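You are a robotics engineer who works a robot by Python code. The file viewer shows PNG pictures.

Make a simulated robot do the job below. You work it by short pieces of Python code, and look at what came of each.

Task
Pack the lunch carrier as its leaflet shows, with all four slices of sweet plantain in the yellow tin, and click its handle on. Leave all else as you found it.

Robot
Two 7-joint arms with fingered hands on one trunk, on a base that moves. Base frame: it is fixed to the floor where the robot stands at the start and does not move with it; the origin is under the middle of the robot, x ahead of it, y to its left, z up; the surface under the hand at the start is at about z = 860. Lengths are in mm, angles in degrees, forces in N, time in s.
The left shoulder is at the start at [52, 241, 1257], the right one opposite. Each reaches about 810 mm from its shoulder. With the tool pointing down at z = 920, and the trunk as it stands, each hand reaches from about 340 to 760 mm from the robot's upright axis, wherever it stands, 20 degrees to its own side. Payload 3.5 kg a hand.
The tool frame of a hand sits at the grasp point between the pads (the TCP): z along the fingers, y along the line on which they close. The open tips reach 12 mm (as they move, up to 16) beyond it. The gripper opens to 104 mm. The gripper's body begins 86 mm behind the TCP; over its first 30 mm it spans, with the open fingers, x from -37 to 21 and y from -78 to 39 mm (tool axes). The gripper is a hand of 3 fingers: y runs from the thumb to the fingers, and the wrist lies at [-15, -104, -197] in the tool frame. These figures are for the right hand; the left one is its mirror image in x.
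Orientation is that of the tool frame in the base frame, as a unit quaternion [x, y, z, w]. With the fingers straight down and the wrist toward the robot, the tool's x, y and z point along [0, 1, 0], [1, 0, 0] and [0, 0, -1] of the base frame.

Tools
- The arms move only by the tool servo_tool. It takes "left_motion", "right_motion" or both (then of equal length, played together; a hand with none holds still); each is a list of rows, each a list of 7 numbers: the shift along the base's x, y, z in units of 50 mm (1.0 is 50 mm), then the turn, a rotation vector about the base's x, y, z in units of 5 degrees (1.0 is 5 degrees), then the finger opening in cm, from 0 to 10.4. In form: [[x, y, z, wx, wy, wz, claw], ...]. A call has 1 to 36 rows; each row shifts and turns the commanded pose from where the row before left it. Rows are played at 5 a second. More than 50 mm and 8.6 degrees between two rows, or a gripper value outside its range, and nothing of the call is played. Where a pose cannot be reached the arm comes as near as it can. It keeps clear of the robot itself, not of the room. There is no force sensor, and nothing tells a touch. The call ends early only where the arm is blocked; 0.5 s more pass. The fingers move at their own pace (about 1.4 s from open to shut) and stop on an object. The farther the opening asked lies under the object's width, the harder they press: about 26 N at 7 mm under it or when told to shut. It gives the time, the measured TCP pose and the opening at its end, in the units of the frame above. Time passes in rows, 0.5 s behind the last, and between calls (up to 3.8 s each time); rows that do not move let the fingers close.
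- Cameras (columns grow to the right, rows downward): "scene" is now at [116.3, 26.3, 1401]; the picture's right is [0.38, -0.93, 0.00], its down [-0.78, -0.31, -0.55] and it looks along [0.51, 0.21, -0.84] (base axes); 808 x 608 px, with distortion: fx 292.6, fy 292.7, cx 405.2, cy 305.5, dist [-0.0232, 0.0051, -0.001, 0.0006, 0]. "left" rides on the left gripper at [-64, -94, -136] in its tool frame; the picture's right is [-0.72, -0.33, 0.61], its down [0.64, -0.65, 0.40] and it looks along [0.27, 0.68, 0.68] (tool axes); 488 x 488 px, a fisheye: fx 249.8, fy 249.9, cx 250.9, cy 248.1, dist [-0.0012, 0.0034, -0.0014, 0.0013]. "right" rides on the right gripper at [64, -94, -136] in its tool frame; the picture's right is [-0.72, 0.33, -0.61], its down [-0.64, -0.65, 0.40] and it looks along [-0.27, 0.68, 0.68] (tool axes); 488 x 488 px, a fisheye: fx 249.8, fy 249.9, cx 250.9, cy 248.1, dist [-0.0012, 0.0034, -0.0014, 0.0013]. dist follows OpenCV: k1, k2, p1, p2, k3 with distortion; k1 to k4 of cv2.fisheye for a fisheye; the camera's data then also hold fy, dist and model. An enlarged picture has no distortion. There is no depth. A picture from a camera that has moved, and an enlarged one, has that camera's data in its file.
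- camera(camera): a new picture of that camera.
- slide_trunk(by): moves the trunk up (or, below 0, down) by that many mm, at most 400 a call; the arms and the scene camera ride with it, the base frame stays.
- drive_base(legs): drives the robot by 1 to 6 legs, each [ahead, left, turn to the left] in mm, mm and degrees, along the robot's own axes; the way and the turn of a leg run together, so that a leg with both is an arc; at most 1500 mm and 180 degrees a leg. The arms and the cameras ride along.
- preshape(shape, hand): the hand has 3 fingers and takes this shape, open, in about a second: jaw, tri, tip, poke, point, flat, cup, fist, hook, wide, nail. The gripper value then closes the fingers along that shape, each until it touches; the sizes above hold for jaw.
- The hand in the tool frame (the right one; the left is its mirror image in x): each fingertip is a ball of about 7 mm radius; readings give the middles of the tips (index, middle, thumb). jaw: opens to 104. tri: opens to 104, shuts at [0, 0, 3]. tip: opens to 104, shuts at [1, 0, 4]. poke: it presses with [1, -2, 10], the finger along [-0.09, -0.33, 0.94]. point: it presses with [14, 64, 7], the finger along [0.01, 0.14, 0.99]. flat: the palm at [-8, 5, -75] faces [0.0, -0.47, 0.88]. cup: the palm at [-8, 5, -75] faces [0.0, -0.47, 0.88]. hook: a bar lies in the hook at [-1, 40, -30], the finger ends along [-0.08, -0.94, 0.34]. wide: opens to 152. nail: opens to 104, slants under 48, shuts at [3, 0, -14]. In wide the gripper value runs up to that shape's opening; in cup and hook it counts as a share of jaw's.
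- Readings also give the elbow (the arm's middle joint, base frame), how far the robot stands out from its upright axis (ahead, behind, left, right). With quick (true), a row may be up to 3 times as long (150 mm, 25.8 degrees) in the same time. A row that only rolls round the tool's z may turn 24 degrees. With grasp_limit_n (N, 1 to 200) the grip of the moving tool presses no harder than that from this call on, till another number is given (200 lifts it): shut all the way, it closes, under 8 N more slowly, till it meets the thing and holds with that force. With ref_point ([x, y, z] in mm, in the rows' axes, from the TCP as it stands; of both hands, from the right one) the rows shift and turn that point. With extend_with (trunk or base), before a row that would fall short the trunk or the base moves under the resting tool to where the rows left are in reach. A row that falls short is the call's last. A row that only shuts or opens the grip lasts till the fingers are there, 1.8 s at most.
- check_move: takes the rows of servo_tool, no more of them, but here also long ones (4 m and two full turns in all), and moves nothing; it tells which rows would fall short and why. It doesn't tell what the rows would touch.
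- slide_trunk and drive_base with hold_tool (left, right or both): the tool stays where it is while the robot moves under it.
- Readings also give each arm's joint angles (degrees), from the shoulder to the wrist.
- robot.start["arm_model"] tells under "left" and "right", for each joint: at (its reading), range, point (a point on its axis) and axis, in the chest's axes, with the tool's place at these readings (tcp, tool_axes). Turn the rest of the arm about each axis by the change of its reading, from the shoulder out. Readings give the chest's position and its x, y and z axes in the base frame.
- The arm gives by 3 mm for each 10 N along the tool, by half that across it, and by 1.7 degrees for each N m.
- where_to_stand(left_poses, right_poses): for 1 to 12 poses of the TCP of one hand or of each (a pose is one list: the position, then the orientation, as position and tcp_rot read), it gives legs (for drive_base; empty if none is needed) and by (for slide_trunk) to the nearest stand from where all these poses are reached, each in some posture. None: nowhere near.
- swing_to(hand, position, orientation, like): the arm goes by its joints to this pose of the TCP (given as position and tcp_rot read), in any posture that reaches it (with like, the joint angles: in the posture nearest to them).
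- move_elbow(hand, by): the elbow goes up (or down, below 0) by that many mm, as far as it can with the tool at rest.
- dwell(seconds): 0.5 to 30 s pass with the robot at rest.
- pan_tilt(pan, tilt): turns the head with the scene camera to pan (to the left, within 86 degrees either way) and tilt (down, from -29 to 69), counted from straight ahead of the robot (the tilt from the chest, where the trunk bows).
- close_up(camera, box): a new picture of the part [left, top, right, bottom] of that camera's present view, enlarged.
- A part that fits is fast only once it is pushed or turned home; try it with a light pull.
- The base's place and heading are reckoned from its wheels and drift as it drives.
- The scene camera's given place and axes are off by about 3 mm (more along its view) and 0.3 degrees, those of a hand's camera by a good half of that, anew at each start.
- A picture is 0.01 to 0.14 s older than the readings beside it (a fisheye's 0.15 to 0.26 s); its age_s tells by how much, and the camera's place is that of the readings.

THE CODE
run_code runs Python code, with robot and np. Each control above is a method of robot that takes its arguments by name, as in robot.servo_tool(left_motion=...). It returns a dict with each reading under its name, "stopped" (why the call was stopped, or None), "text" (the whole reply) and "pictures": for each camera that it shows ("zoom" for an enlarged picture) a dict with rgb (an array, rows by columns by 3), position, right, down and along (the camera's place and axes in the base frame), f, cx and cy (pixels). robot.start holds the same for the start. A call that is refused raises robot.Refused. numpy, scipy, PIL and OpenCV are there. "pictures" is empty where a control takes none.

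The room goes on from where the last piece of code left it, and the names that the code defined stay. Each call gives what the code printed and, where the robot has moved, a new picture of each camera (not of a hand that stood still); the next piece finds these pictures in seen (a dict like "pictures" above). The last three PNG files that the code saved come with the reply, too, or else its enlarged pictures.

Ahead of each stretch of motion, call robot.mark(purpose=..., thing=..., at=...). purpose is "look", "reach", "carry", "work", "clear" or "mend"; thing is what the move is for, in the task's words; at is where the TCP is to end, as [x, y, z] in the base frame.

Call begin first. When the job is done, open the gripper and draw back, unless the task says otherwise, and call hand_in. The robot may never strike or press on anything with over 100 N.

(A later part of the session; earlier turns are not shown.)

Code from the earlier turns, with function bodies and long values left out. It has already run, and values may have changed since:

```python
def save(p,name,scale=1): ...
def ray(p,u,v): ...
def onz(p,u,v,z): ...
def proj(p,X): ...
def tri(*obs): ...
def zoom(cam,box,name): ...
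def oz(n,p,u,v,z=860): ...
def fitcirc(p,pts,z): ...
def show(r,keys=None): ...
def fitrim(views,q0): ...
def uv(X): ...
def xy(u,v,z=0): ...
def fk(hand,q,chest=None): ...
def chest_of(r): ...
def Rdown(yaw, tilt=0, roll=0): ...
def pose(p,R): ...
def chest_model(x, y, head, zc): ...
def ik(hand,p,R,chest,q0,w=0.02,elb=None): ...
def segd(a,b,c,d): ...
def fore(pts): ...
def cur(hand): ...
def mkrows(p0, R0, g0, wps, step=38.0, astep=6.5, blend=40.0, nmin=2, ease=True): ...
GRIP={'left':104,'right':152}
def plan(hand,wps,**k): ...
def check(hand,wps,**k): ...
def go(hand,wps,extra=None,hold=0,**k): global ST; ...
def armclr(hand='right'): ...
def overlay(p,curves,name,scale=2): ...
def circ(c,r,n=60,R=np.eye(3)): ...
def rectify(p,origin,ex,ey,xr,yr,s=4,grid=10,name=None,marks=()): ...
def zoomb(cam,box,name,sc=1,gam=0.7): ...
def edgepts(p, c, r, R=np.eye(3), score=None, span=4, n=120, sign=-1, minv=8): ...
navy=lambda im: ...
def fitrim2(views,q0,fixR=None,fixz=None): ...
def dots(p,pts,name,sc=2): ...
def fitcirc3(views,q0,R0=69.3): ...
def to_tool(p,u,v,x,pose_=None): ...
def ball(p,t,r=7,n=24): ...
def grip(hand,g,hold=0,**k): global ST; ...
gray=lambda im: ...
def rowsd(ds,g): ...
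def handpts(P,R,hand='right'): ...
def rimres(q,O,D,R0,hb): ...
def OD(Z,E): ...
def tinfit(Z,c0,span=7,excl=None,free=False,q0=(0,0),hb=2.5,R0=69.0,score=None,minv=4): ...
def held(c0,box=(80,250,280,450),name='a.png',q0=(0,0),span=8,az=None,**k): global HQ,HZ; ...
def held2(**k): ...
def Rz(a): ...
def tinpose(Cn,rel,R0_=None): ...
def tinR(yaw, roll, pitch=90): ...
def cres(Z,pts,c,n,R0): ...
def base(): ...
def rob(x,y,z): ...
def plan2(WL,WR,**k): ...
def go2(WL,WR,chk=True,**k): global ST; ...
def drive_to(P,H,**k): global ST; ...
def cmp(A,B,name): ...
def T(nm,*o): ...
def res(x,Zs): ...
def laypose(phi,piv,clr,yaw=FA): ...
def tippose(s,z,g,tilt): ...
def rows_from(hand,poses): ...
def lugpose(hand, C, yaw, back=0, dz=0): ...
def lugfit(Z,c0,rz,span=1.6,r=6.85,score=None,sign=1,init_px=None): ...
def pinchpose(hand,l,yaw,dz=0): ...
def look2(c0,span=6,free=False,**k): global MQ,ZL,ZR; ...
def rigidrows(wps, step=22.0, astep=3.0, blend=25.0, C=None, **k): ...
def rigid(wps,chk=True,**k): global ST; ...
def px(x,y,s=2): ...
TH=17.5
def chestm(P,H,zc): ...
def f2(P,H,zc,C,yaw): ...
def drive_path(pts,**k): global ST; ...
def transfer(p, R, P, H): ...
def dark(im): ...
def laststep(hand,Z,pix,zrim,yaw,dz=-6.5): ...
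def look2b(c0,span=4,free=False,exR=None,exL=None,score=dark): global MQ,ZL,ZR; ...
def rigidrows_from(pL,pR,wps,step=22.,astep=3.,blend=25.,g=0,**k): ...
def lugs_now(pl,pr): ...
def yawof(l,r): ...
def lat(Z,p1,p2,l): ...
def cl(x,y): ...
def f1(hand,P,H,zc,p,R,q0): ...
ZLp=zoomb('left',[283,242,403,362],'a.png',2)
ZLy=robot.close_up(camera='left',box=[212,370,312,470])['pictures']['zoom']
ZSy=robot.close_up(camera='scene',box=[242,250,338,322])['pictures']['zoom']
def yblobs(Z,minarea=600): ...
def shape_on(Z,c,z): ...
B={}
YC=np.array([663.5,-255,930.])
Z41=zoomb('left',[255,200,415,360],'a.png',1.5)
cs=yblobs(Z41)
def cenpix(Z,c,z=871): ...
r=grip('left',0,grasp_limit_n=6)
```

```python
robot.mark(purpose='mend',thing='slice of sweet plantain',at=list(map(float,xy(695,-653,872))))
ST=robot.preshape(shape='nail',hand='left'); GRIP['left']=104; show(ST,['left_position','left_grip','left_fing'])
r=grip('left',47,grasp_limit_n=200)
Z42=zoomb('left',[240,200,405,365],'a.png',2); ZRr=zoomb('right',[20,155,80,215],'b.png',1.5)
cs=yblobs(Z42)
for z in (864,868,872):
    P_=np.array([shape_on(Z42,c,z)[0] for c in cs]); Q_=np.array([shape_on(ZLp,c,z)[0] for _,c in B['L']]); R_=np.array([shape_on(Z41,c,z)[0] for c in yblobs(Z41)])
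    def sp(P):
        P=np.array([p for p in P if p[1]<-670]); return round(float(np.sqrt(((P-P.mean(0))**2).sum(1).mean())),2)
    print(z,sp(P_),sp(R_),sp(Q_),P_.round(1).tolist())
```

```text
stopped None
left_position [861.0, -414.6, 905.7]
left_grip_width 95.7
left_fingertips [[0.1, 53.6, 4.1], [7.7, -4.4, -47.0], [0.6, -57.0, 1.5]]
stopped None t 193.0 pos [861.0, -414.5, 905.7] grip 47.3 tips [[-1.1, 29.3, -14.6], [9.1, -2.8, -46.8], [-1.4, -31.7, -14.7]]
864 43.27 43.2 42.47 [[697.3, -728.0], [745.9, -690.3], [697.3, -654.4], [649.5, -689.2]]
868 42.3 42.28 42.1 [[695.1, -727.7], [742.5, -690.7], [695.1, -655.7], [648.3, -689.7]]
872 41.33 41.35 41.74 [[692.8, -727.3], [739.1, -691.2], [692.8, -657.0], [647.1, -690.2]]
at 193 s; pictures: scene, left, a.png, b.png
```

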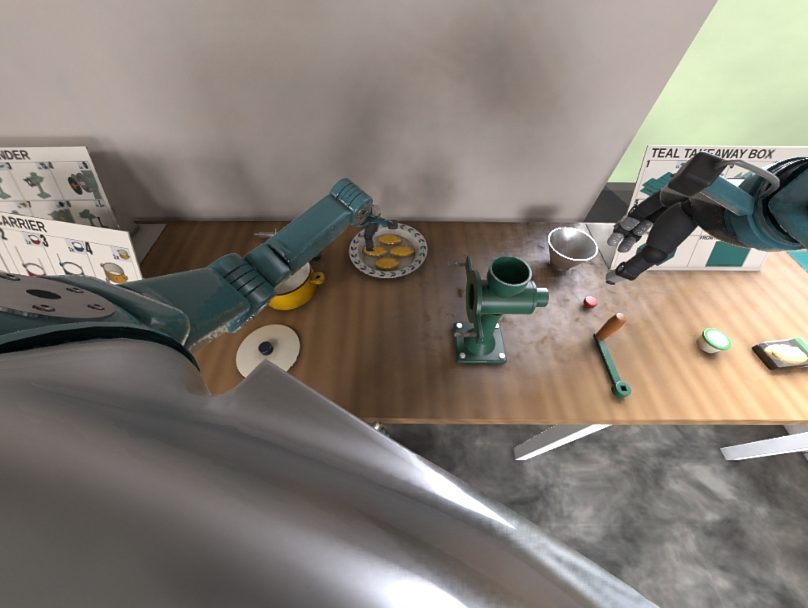

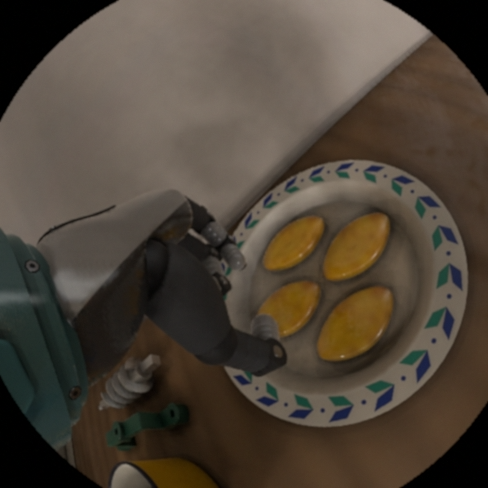

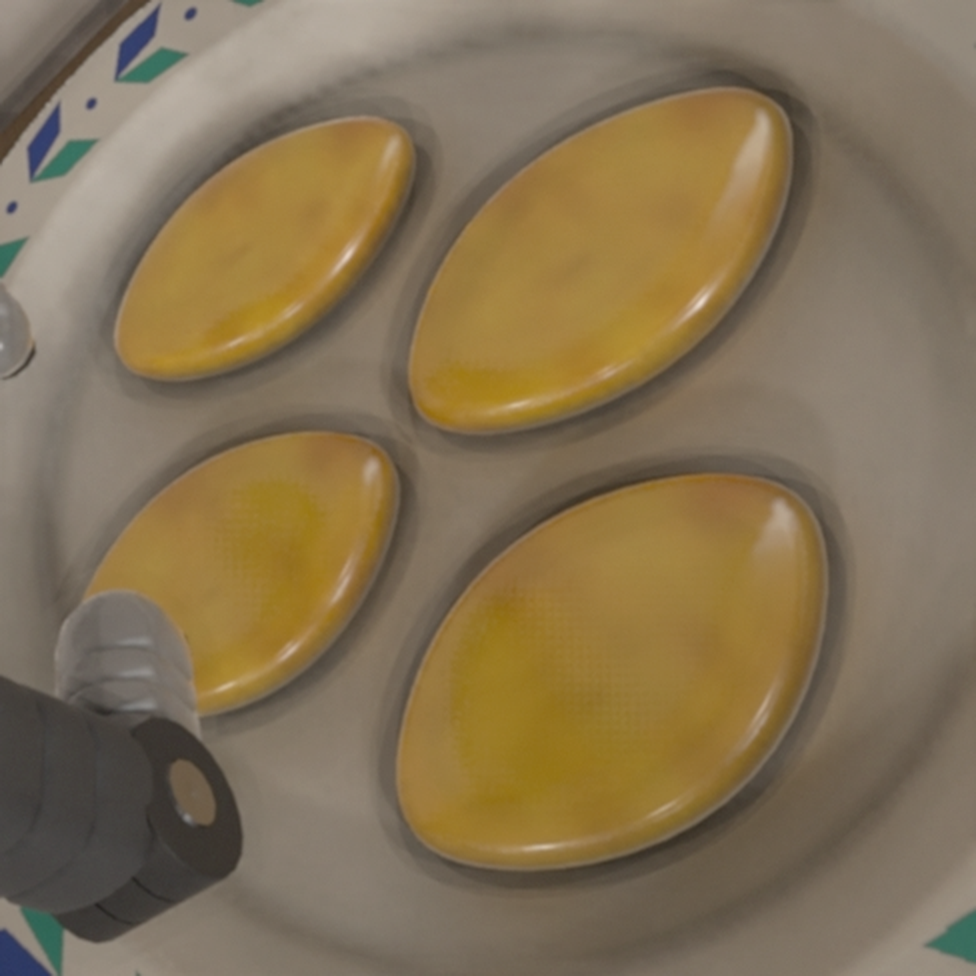

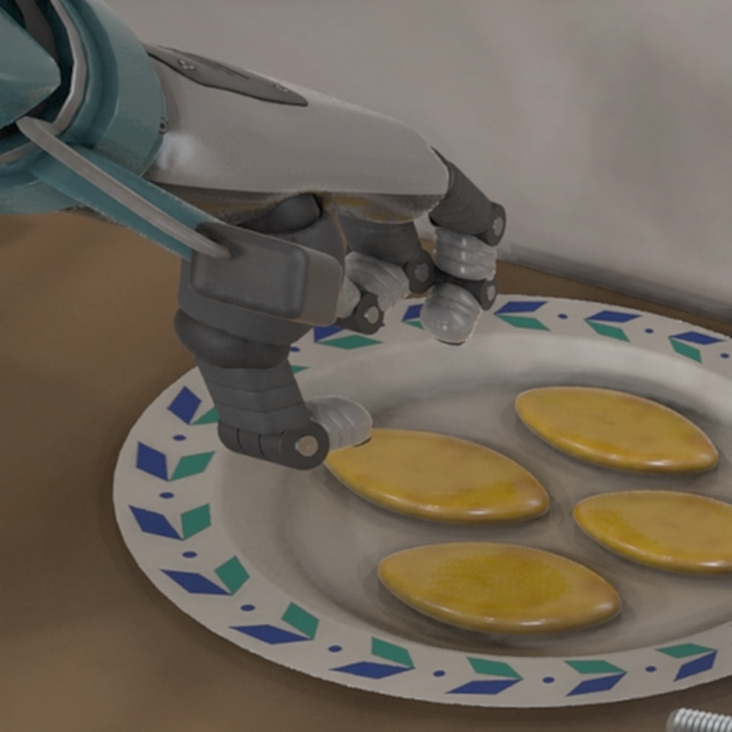

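```python
p,R=cur('left')
def intool(X): return (R.T@(X-p)).round(1)
X,res=tri((Z42,*px(192,792)),(ZRr,*px(306,446,1.5))); print('cap',intool(X),res)
def ontoolx(Z,pix,x0):
    o,d=ray(Z,*pix); o=R.T@(o-p); d=R.T@d; return (o+d*(x0-o[0])/d[0]).round(1)
for x0 in (-10,-12): print('cap on plane',x0,ontoolx(Z42,px(192,792),x0),'edge low',ontoolx(Z42,px(238,850),x0),ontoolx(Z42,px(135,728),x0))
print('tip',ontoolx(Z42,px(122,650),-1.4))
```

```text
cap [ -5.5 -51.4 -22.2] [0.7, 0.7]
cap on plane -10 [-10.  -54.1 -29.9] edge low [-10.  -59.5 -25.6] [-10.  -48.2 -35.8]
cap on plane -12 [-12.  -55.6 -33.8] edge low [-12.  -60.8 -29.8] [-12.  -50.  -39.6]
tip [ -1.4 -29.5 -15.2]
at 193 s; pictures: none, as the robot has not moved
```

```python
def nailpose(u_,v_,yw,z):
    R=Rdown(TH+yw); return xy(u_,v_,z)+R[:,0]*1.3+R[:,1]*1.2,R
p,R=nailpose(694.8,-653.8,-9,856)
r=go('left',[(p+[0,0,14],R,47),(p,R,47)],step=14,blend=4)
ZL=zoomb('left',[195,225,345,375],'a.png',2); ZRr=zoomb('right',[20,165,80,225],'b.png',2)
```

```text
stopped None | pos [ 859.2 -414.6  858.9] err [-1.  -1.5  2.9] rot err [ 0.1 -0.4 -0.1] grip 47.7 
 joints [34.4, 31.0, -23.3, 59.6, 20.7, -49.8, 28.7] elbow [482.5, -367.9, 1106.5] tips [[-1.1, 29.3, -14.6], [8.9, -3.5, -47.7], [-1.4, -31.7, -14.7]] chest [229.3, -712.0, 1320.3]
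at 195 s; pictures: scene, left, a.png, b.png
```

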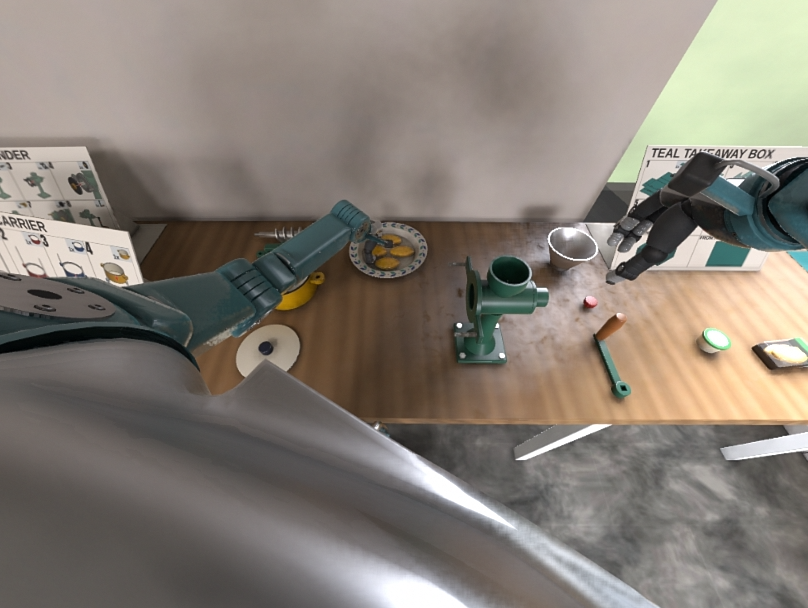

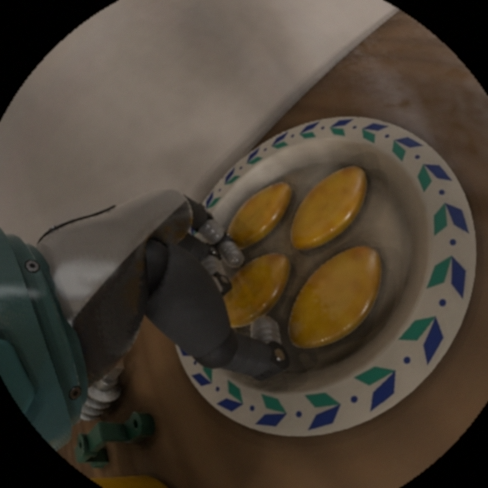

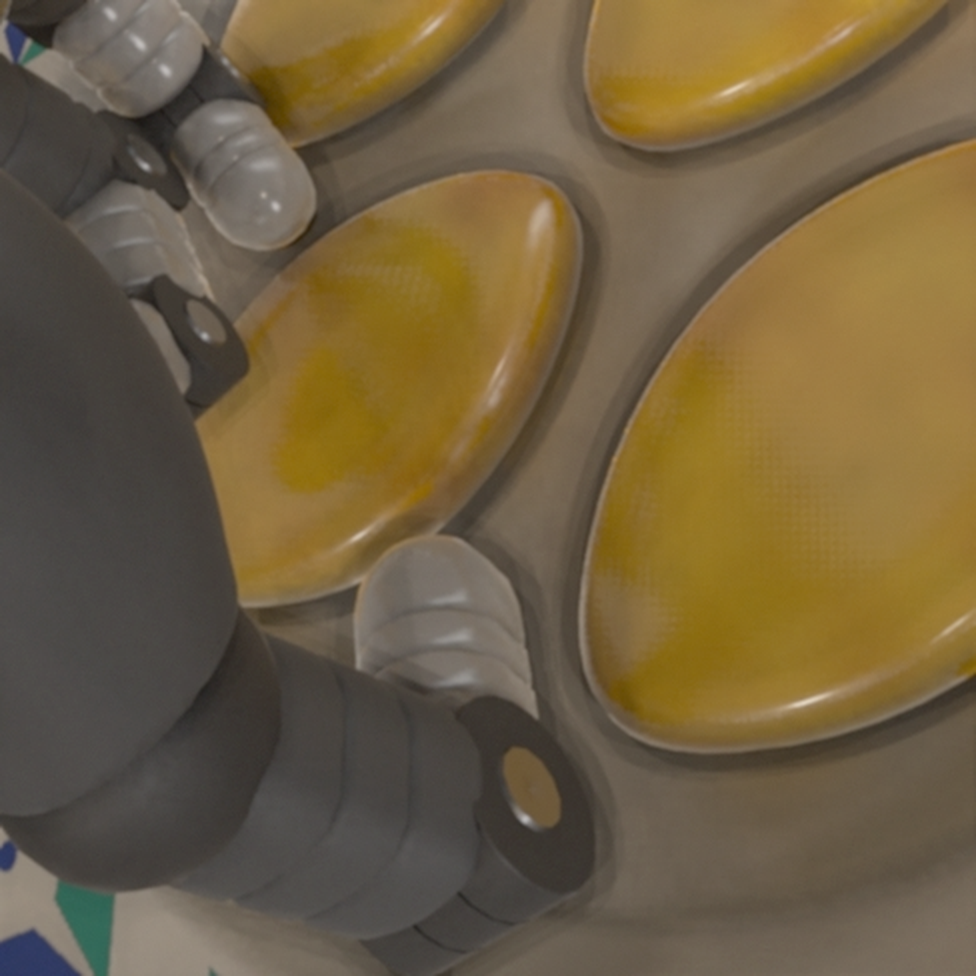

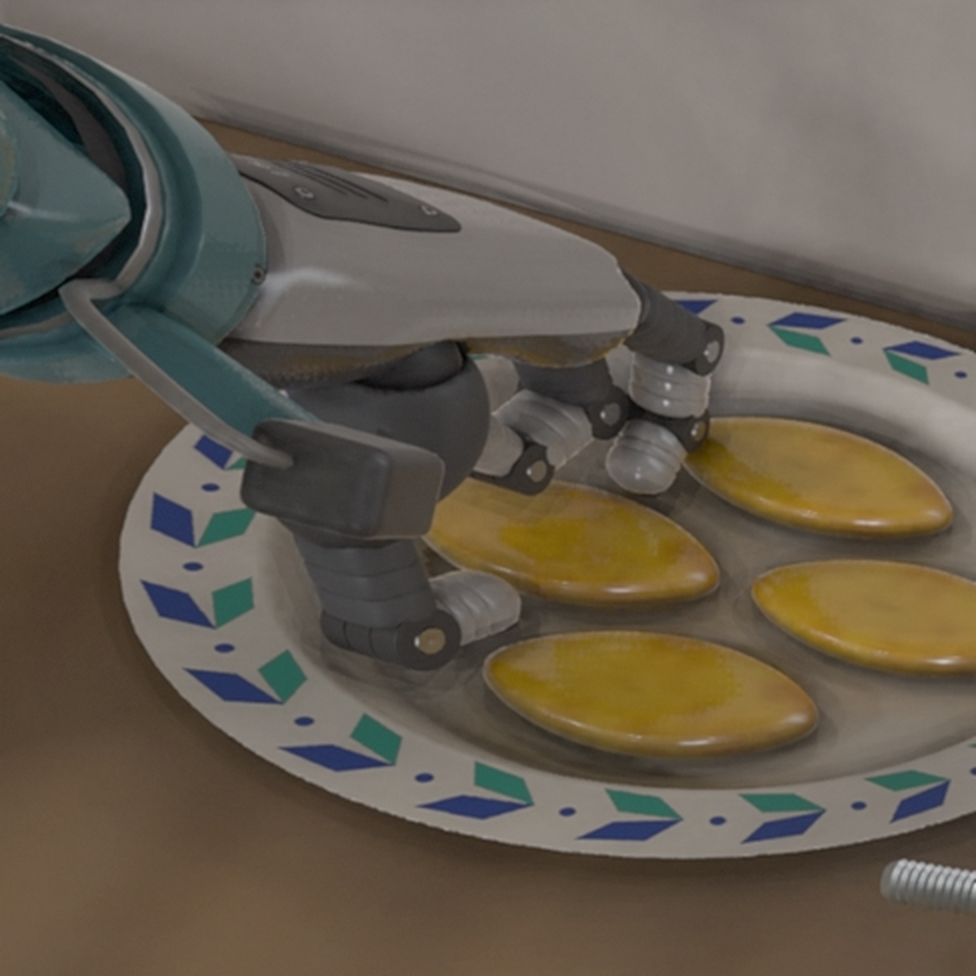

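```python
ST=robot.servo_tool(left_motion=rowsd([[0,0,-1]],47)+rowsd([[0,0,0]]*3,0),grasp_limit_n=5); GRIP['left']=0
show(ST,['left_position','left_grip','left_fing']); print(ST['t'])
ZL=zoomb('left',[195,225,345,375],'a.png',2); ZRr=zoomb('right',[20,165,80,225],'b.png',2)
```

```text
stopped None
left_position [859.4, -413.9, 854.6]
left_grip_width 32.1
left_fingertips [[-1.5, 22.9, -14.6], [9.5, -2.8, -55.6], [-1.6, -25.2, -14.9]]
197.1
at 197 s; pictures: scene, left, a.png, b.png
```

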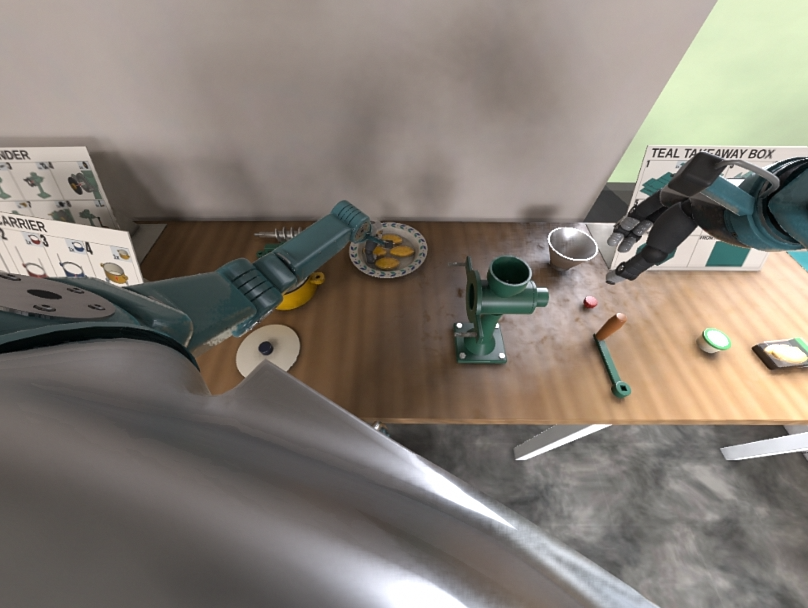

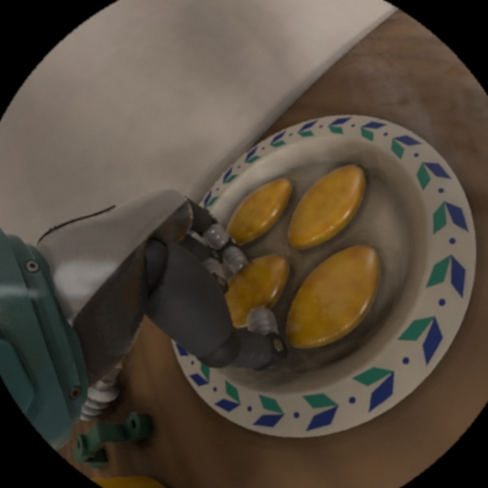

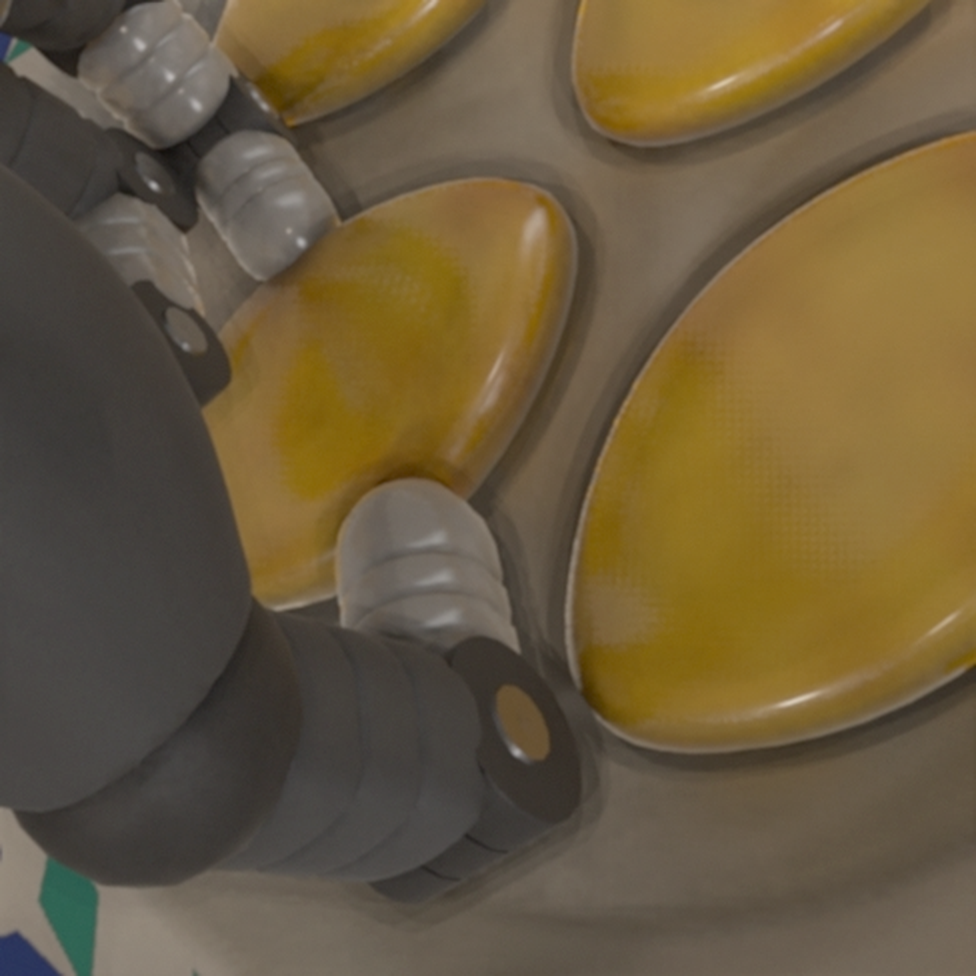

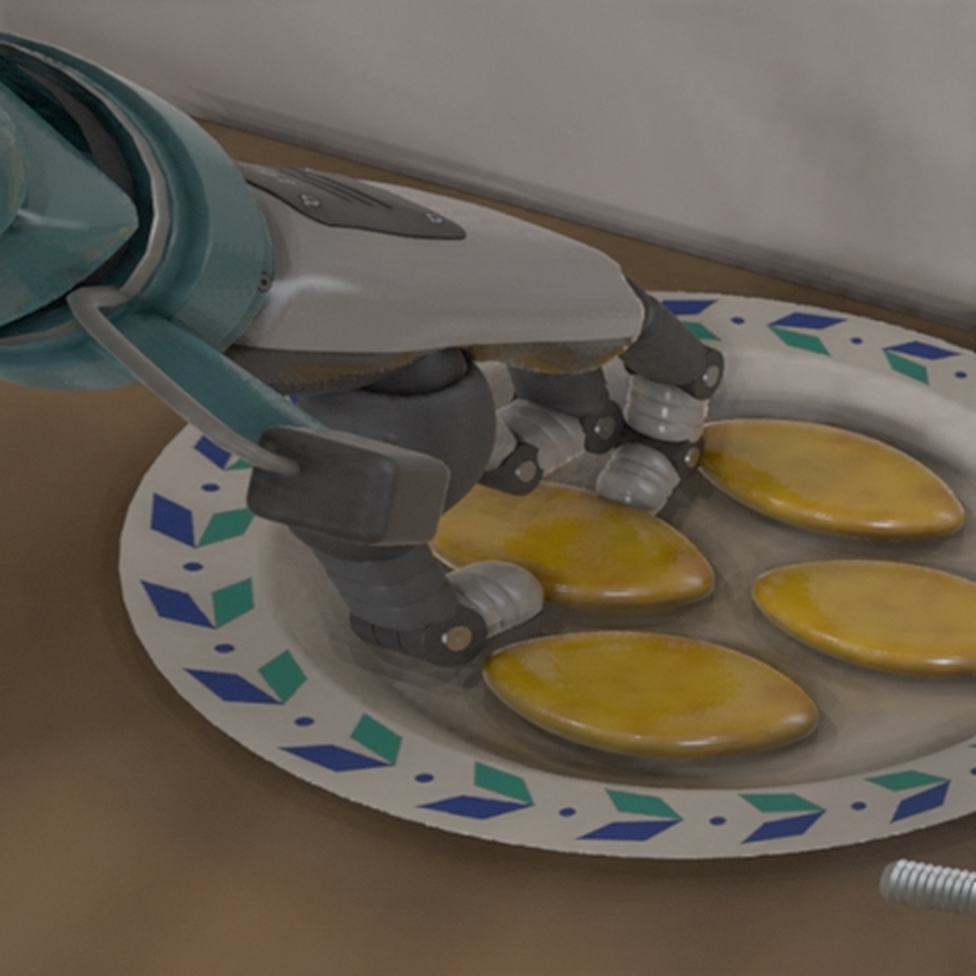

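```python
robot.mark(purpose='carry',thing='slice of sweet plantain',at=list(map(float,YC+[0,0,-65])))
ST=robot.servo_tool(left_motion=rowsd([[0,0,5],[0,0,8],[0,0,8],[0,0,8]],0)); show(ST,['left_position','left_grip','left_fing'])
ZL=zoomb('left',[195,225,345,375],'a.png',1.5); ZRr=zoomb('right',[20,155,80,215],'b.png',1.5)
```

```text
stopped None
left_position [857.3, -412.5, 885.4]
left_grip_width 31.8
left_fingertips [[-1.5, 22.9, -14.6], [8.9, -2.0, -56.9], [-1.6, -25.2, -14.9]]
at 199 s; pictures: scene, left, a.png, b.png
```

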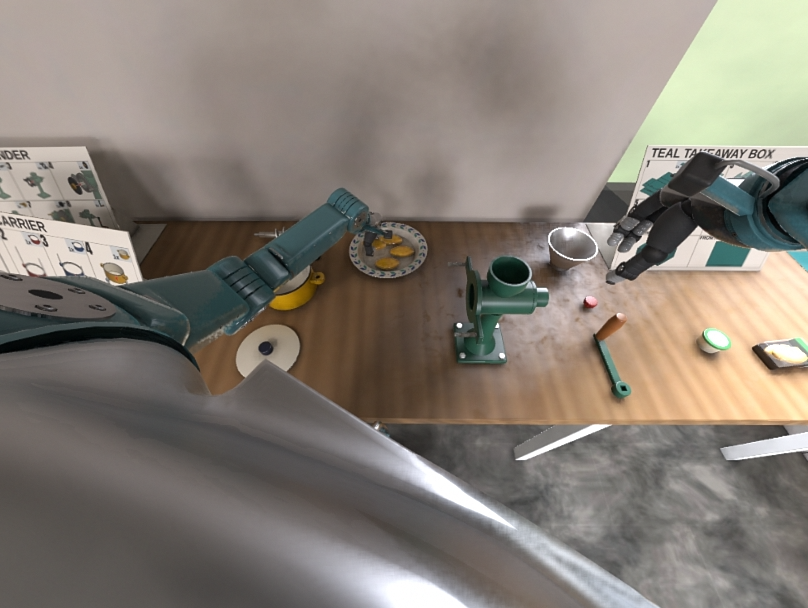

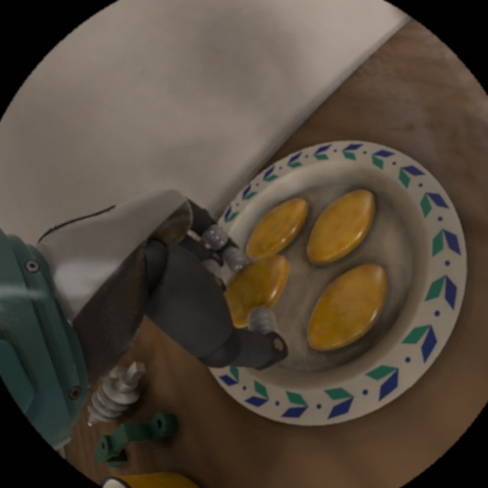

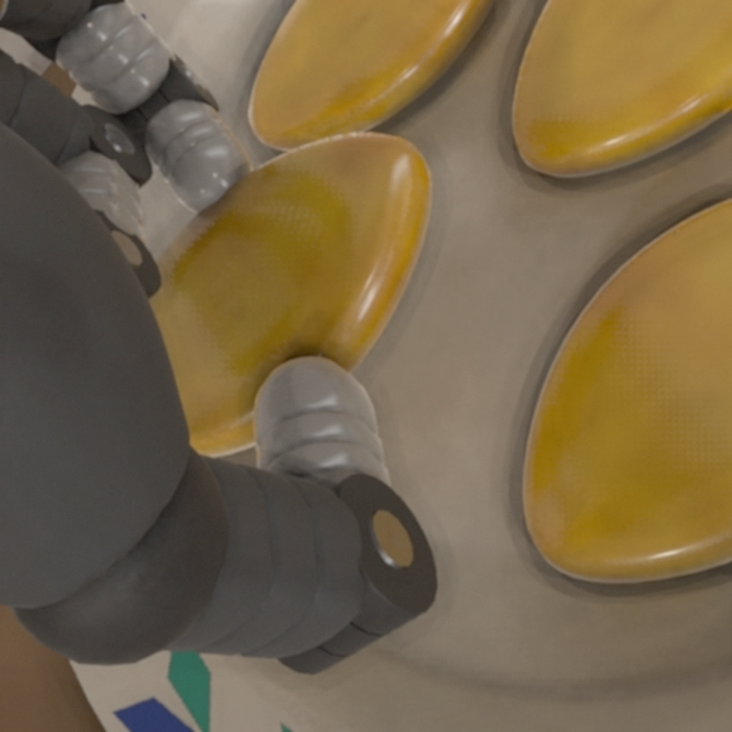

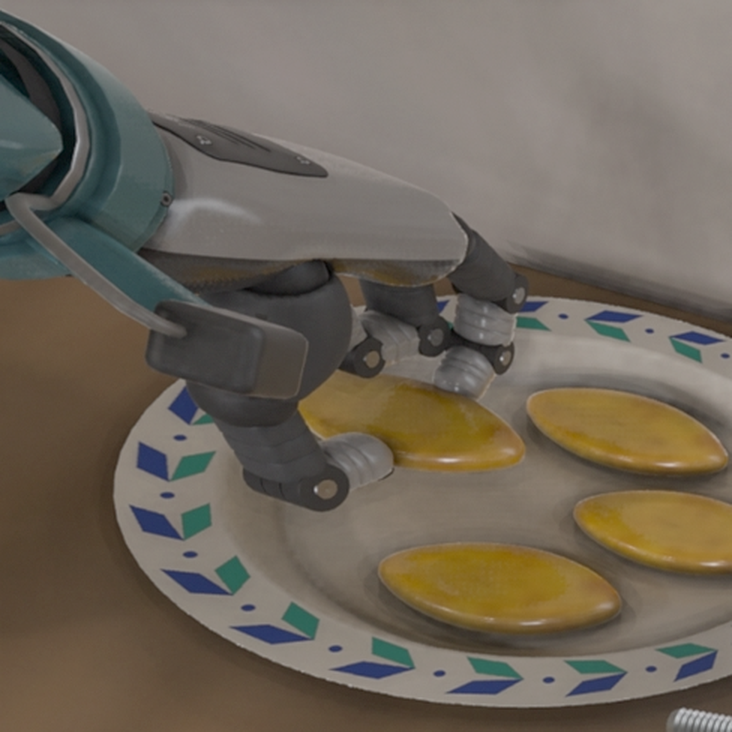

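```python
def oncyl(Z,pix,c,r):
    o,d=ray(Z,*pix); oo=o[:2]-c[:2]; A=d[:2]@d[:2]; Bq=oo@d[:2]; Cq=oo@oo-r*r; t=(-Bq+np.sqrt(Bq*Bq-A*Cq))/A; return o+d*t
cS=np.array([661.2,-261.9,940.2]); cLq=np.array([664.3,-254,931.9])
for pix in ((490,197),(325,250),(243,370)): print('scene floor depth',cS[2]-oncyl(ZSy,pix,cS,65.5)[2])
for pix in ((385,200),(360,350),(440,580)): print('left floor depth',cLq[2]-oncyl(ZLy,px(*pix),cLq,65.5)[2])
print('inner R',[np.linalg.norm((onz(ZSy,*q_,940.2)-cS)[:2]) for q_ in ((450,87),(167,290),(618,210),(340,421))])
p0,R0=cur('left'); YAWT=TH-14; Rt=Rdown(YAWT)
tg=YC+Rt[:,1]*11; tg[2]=945
W=[(p0+[0,0,50]+xy(-12,22),R0,0),(tg+xy(25,-45,8),Rt,0),(tg,Rt,0)]
c=check('left',W+[(tg+[0,0,-82],Rt,0)],step=30)
if 'every row' in c['text']:
    r=go('left',W,step=28,blend=25)
    ZL=zoomb('left',[190,250,390,450],'a.png',2); ZS=zoomb('scene',[235,235,345,320],'c.png',1.2)
```

```text
scene floor depth 54.90368427638782
scene floor depth 55.075284886402414
scene floor depth 58.35855586130822
left floor depth 52.51227002710732
left floor depth 58.92480003631238
left floor depth 60.502201883197586
inner R [np.float64(62.91967843546029), np.float64(64.64869858431315), np.float64(66.48116610719207), np.float64(66.87683946850072)]
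14 rows: every row is in reach
left fingertips at the last pose, as now bent (base frame): [[699.0, -256.0, 876.0], [673.0, -247.0, 919.0], [651.0, -259.0, 877.0]]
stopped None | pos [ 674.8 -255.5  943.4] err [ 0.3 -1.2 -1.6] rot err [-0.2 -0.2  0.1] grip 31.8 
 joints [-31.1, 61.6, 21.9, 104.4, 49.1, -46.7, 24.2] elbow [296.3, -205.7, 1193.9] tips [[-1.5, 22.9, -14.6], [8.9, -2.0, -56.9], [-1.6, -25.2, -14.9]] chest [229.6, -712.0, 1320.4]
at 201 s; pictures: scene, left, a.png, c.png
```

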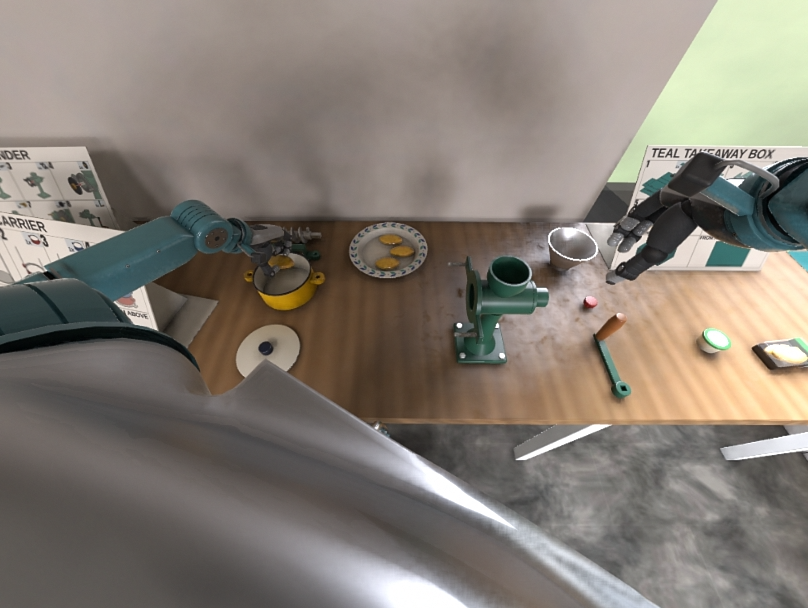

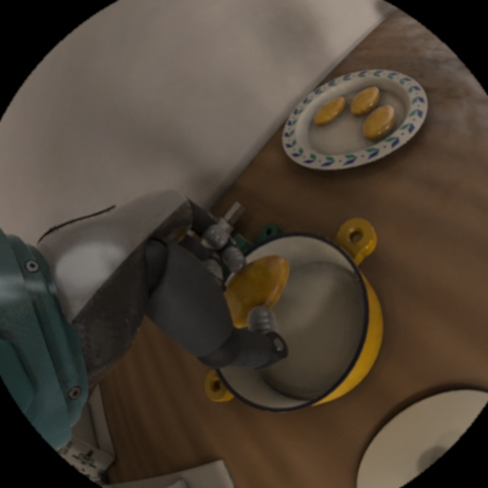

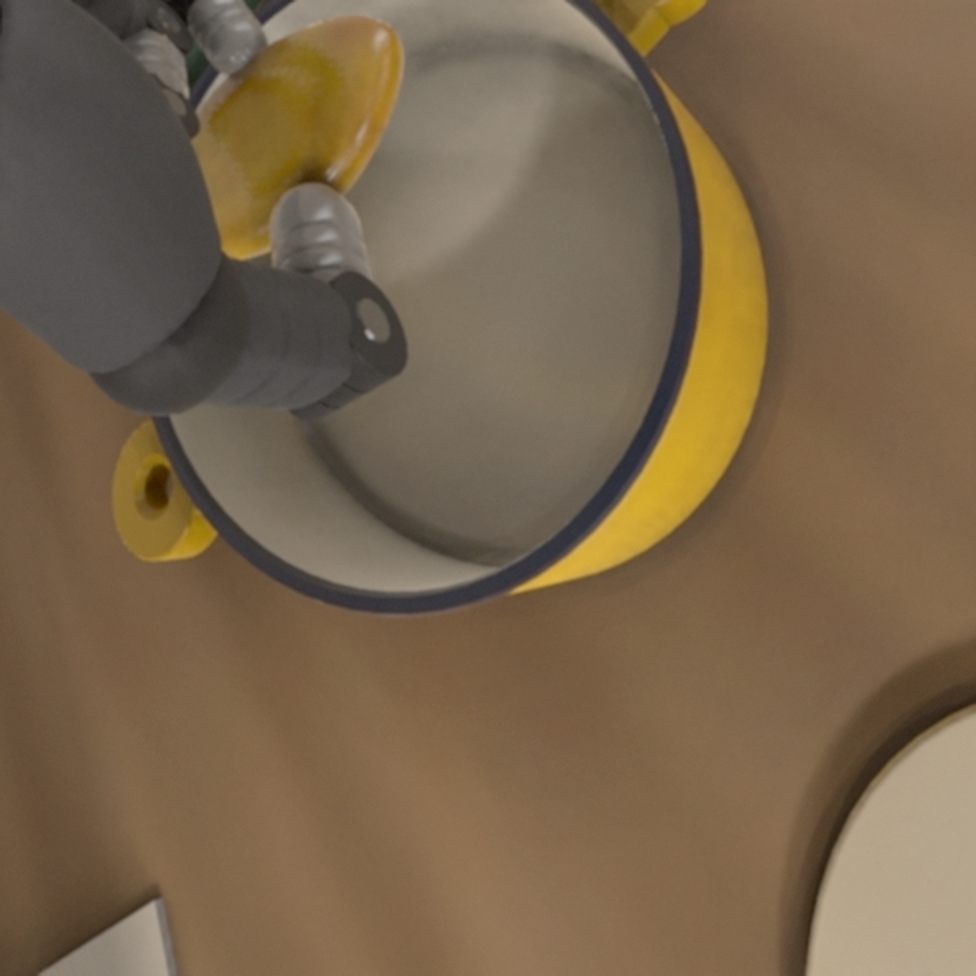

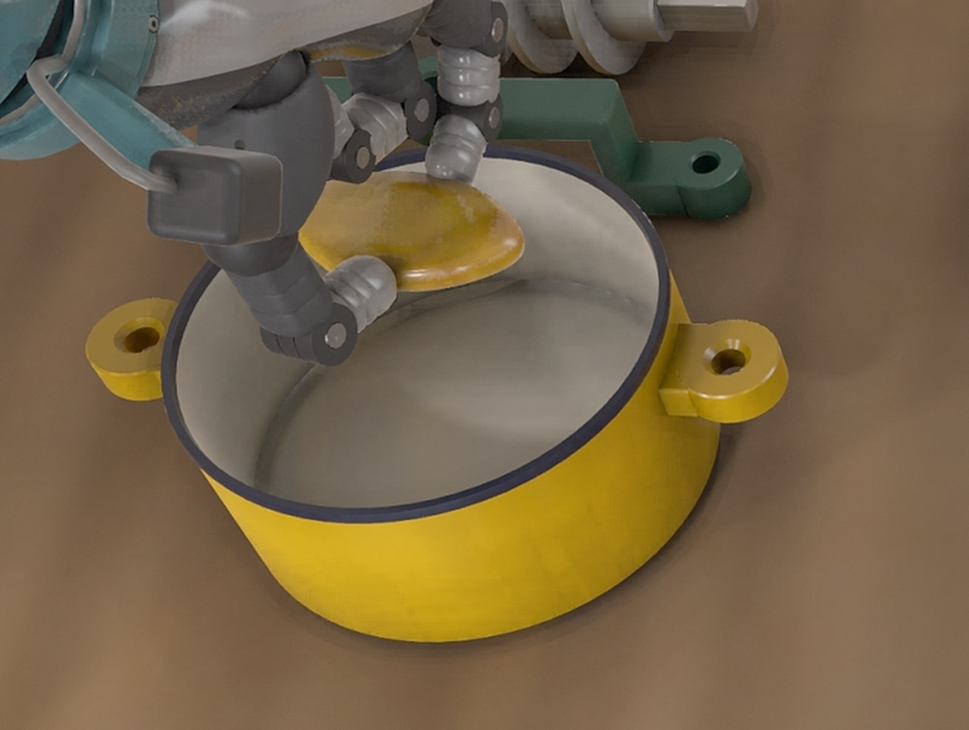

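```python
Zt=zoomb('left',[200,220,400,420],'a.png',1)
def exh(x,y): return x<215 and y<270
q,E=tinfit(Zt,YC,span=6,hb=3.7,excl=exh); dots(Zt,E,'a.png'); p,R=cur('left'); print('TCP rel tin',R.T@(p-q[:3]))
```

```text
rim [ 661.9 -254.   930.4    0.     0. ] [0.07, 0.13, 0.18] 70
TCP rel tin [ -2.4  12.8 -13. ]
at 201 s; pictures: a.png
```

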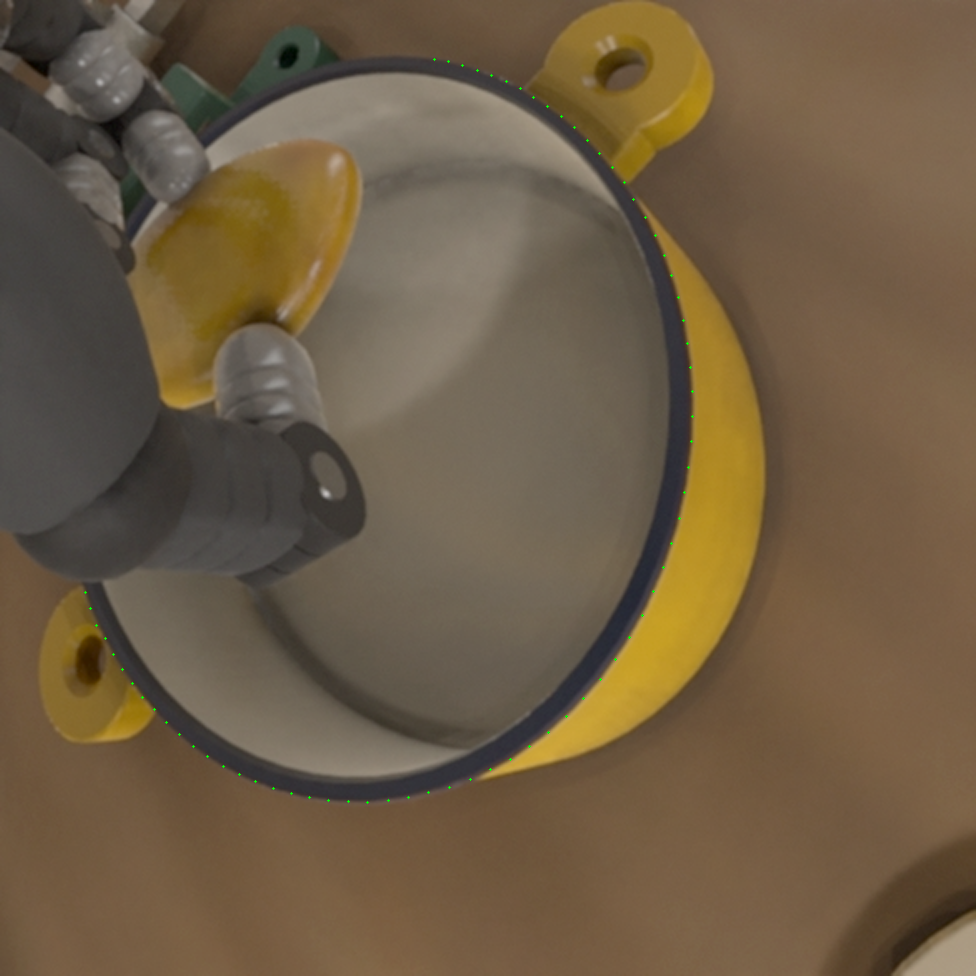

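```python
p,R=cur('left'); YC=q[:3].copy()
for nm,pix in (('thumb cap',(337,337)),('thumb tip',(368,285)),('index tip',(450,160)),('dip',(493,120)),('pip',(497,28))):
    print(nm,ontoolx(ZS,px(*pix,1.2),-1.5 if 'tip' in nm else -9))
print(ontoolx(Zt,px(327,475),-8))
```

```text
thumb cap [ -9.  -44.  -22.9]
thumb tip [ -1.5 -19.9 -15.5]
index tip [ -1.5  27.3 -17.4]
dip [ -9.   41.4 -21.5]
pip [ -9.   57.5 -41.8]
[ -8.  -46.7 -19.5]
at 201 s; pictures: none, as the robot has not moved
```

```python
tg=YC+Rt[:,1]*-2+Rt[:,0]*1; tg[2]=866.5
robot.mark(purpose='carry',thing='slice of sweet plantain',at=list(map(float,tg)))
r=go('left',[(np.r_[tg[:2],925],Rt,0),(tg,Rt,0)],step=18,blend=8)
r=grip('left',40)
Zt=zoomb('left',[190,190,400,400],'a.png',2); ZS=zoomb('scene',[235,235,345,320],'c.png',1.2)
```

```text
stopped None | pos [ 661.7 -252.3  867.4] err [1.8 0.8 0.9] rot err [-0.   0.2  0.1] grip 31.8 
 joints [-24.6, 55.6, 10.2, 94.9, 43.9, -38.1, 20.7] elbow [294.5, -222.6, 1157.2] tips [[-1.5, 22.9, -14.6], [8.9, -2.0, -56.9], [-1.6, -25.2, -14.9]] chest [229.5, -712.0, 1320.4]
stopped None t 204.5 pos [661.7, -252.2, 867.4] grip 39.9 tips [[-2.7, 26.8, -13.1], [9.3, -3.9, -48.0], [-1.4, -28.3, -15.2]]
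at 205 s; pictures: scene, left, a.png, c.png
```

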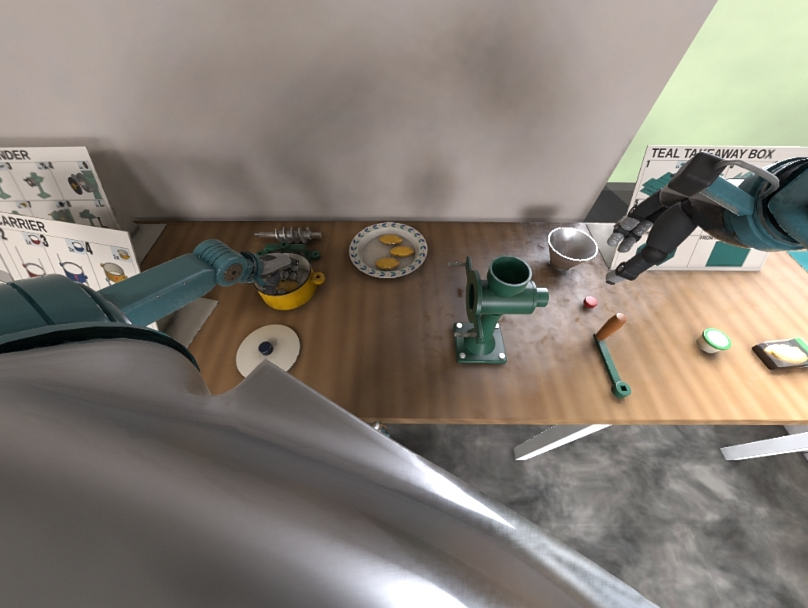

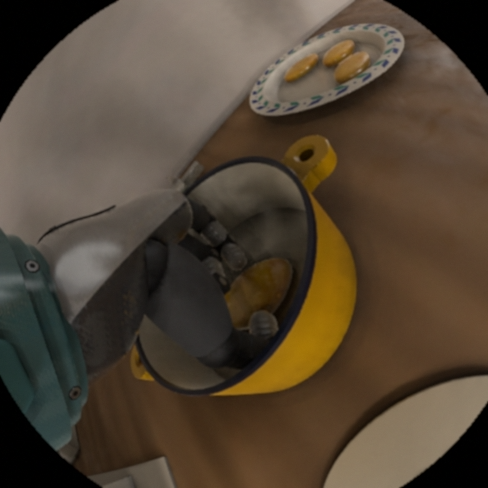

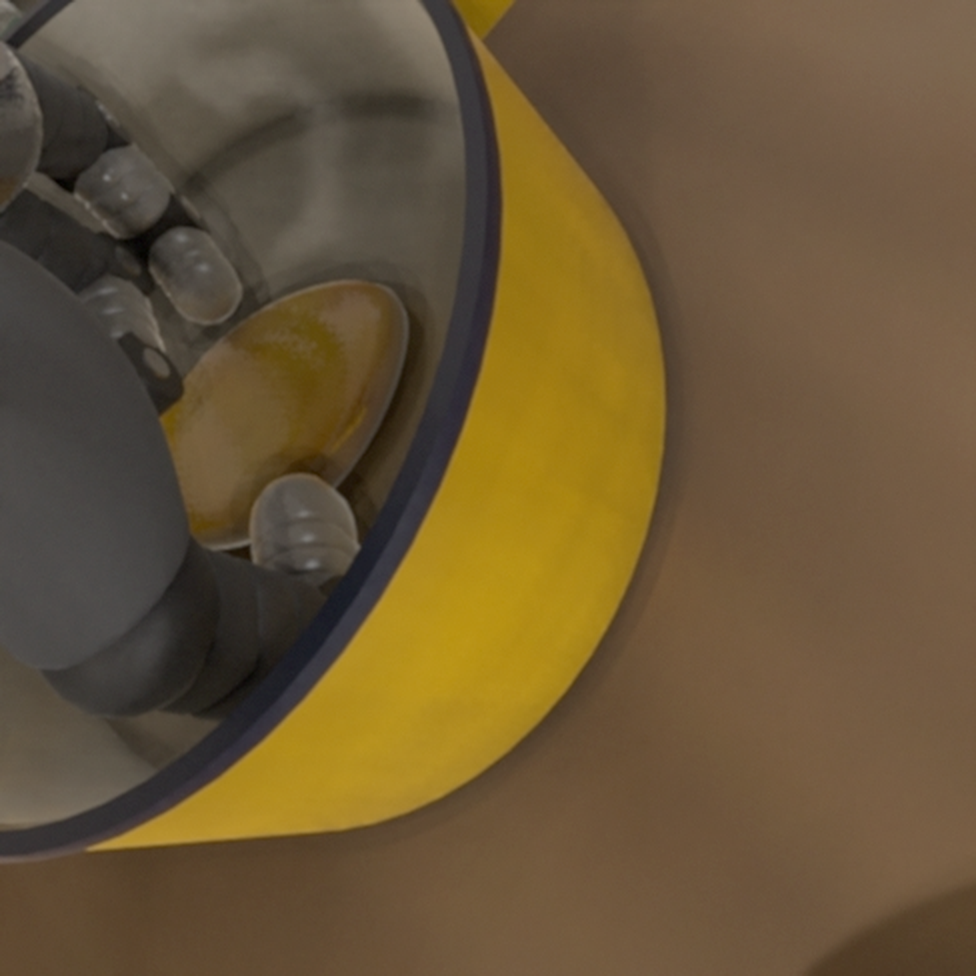

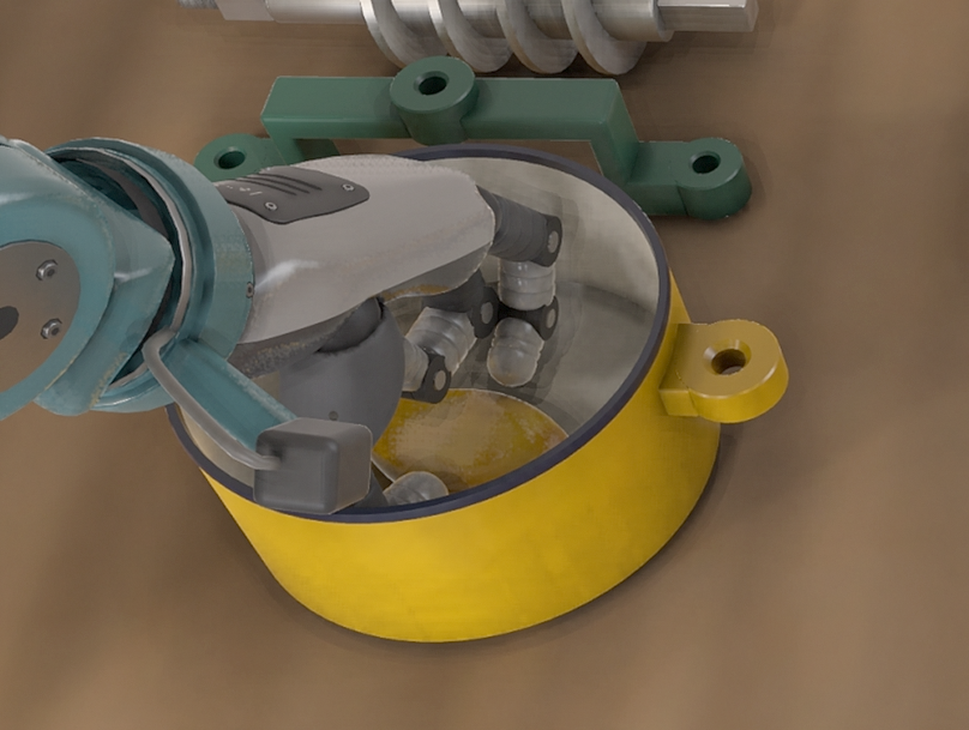

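```python
robot.mark(purpose='reach',thing='slice of sweet plantain',at=list(map(float,xy(695,-728,871))))
p0,R0=cur('left'); Rb=Rdown(TH+2)
r=go('left',[(np.r_[p0[:2],945],R0,40),(xy(670,-680,950),Rb,46),(xy(695,-728,915),Rb,46)],step=34,blend=18,extra={'grasp_limit_n':200})
ST=robot.preshape(shape='jaw',hand='left'); GRIP['left']=104; show(ST,['left_position','left_grip','left_fing'])
Z43=zoomb('left',[215,200,385,370],'a.png',2)
for c in yblobs(Z43):
    cen,yw,w,l=shape_on(Z43,c,867.5); print(cen.round(1),round(yw,1),round(w,1),round(l,1))
print(uv(cur('left')[0]))
```

```text
stopped None | pos [ 880.3 -484.9  915.1] err [-1.4  0.4  0.1] rot err [ 0.3 -0.  -0.1] grip 46.1 
 joints [42.1, 23.4, -26.6, 64.0, 7.9, -67.0, 46.3] elbow [512.4, -415.0, 1118.3] tips [[-1.5, 29.9, -13.7], [8.8, -3.7, -48.1], [-1.4, -30.8, -15.3]] chest [229.5, -711.9, 1320.4]
stopped None
left_position [880.6, -485.0, 915.1]
left_grip_width 93.2
left_fingertips [[-6.1, 56.9, 2.8], [10.6, 50.9, 4.7], [-1.0, -57.8, 1.8]]
[ 744.1 -698.1] -12.9 38.0 55.4
[ 695.9 -728.1] 1.3 37.4 65.7
[ 650.3 -683.2] -25.2 6.8 48.4
[ 694.  -727.4  915.1]
at 209 s; pictures: scene, left, a.png
```

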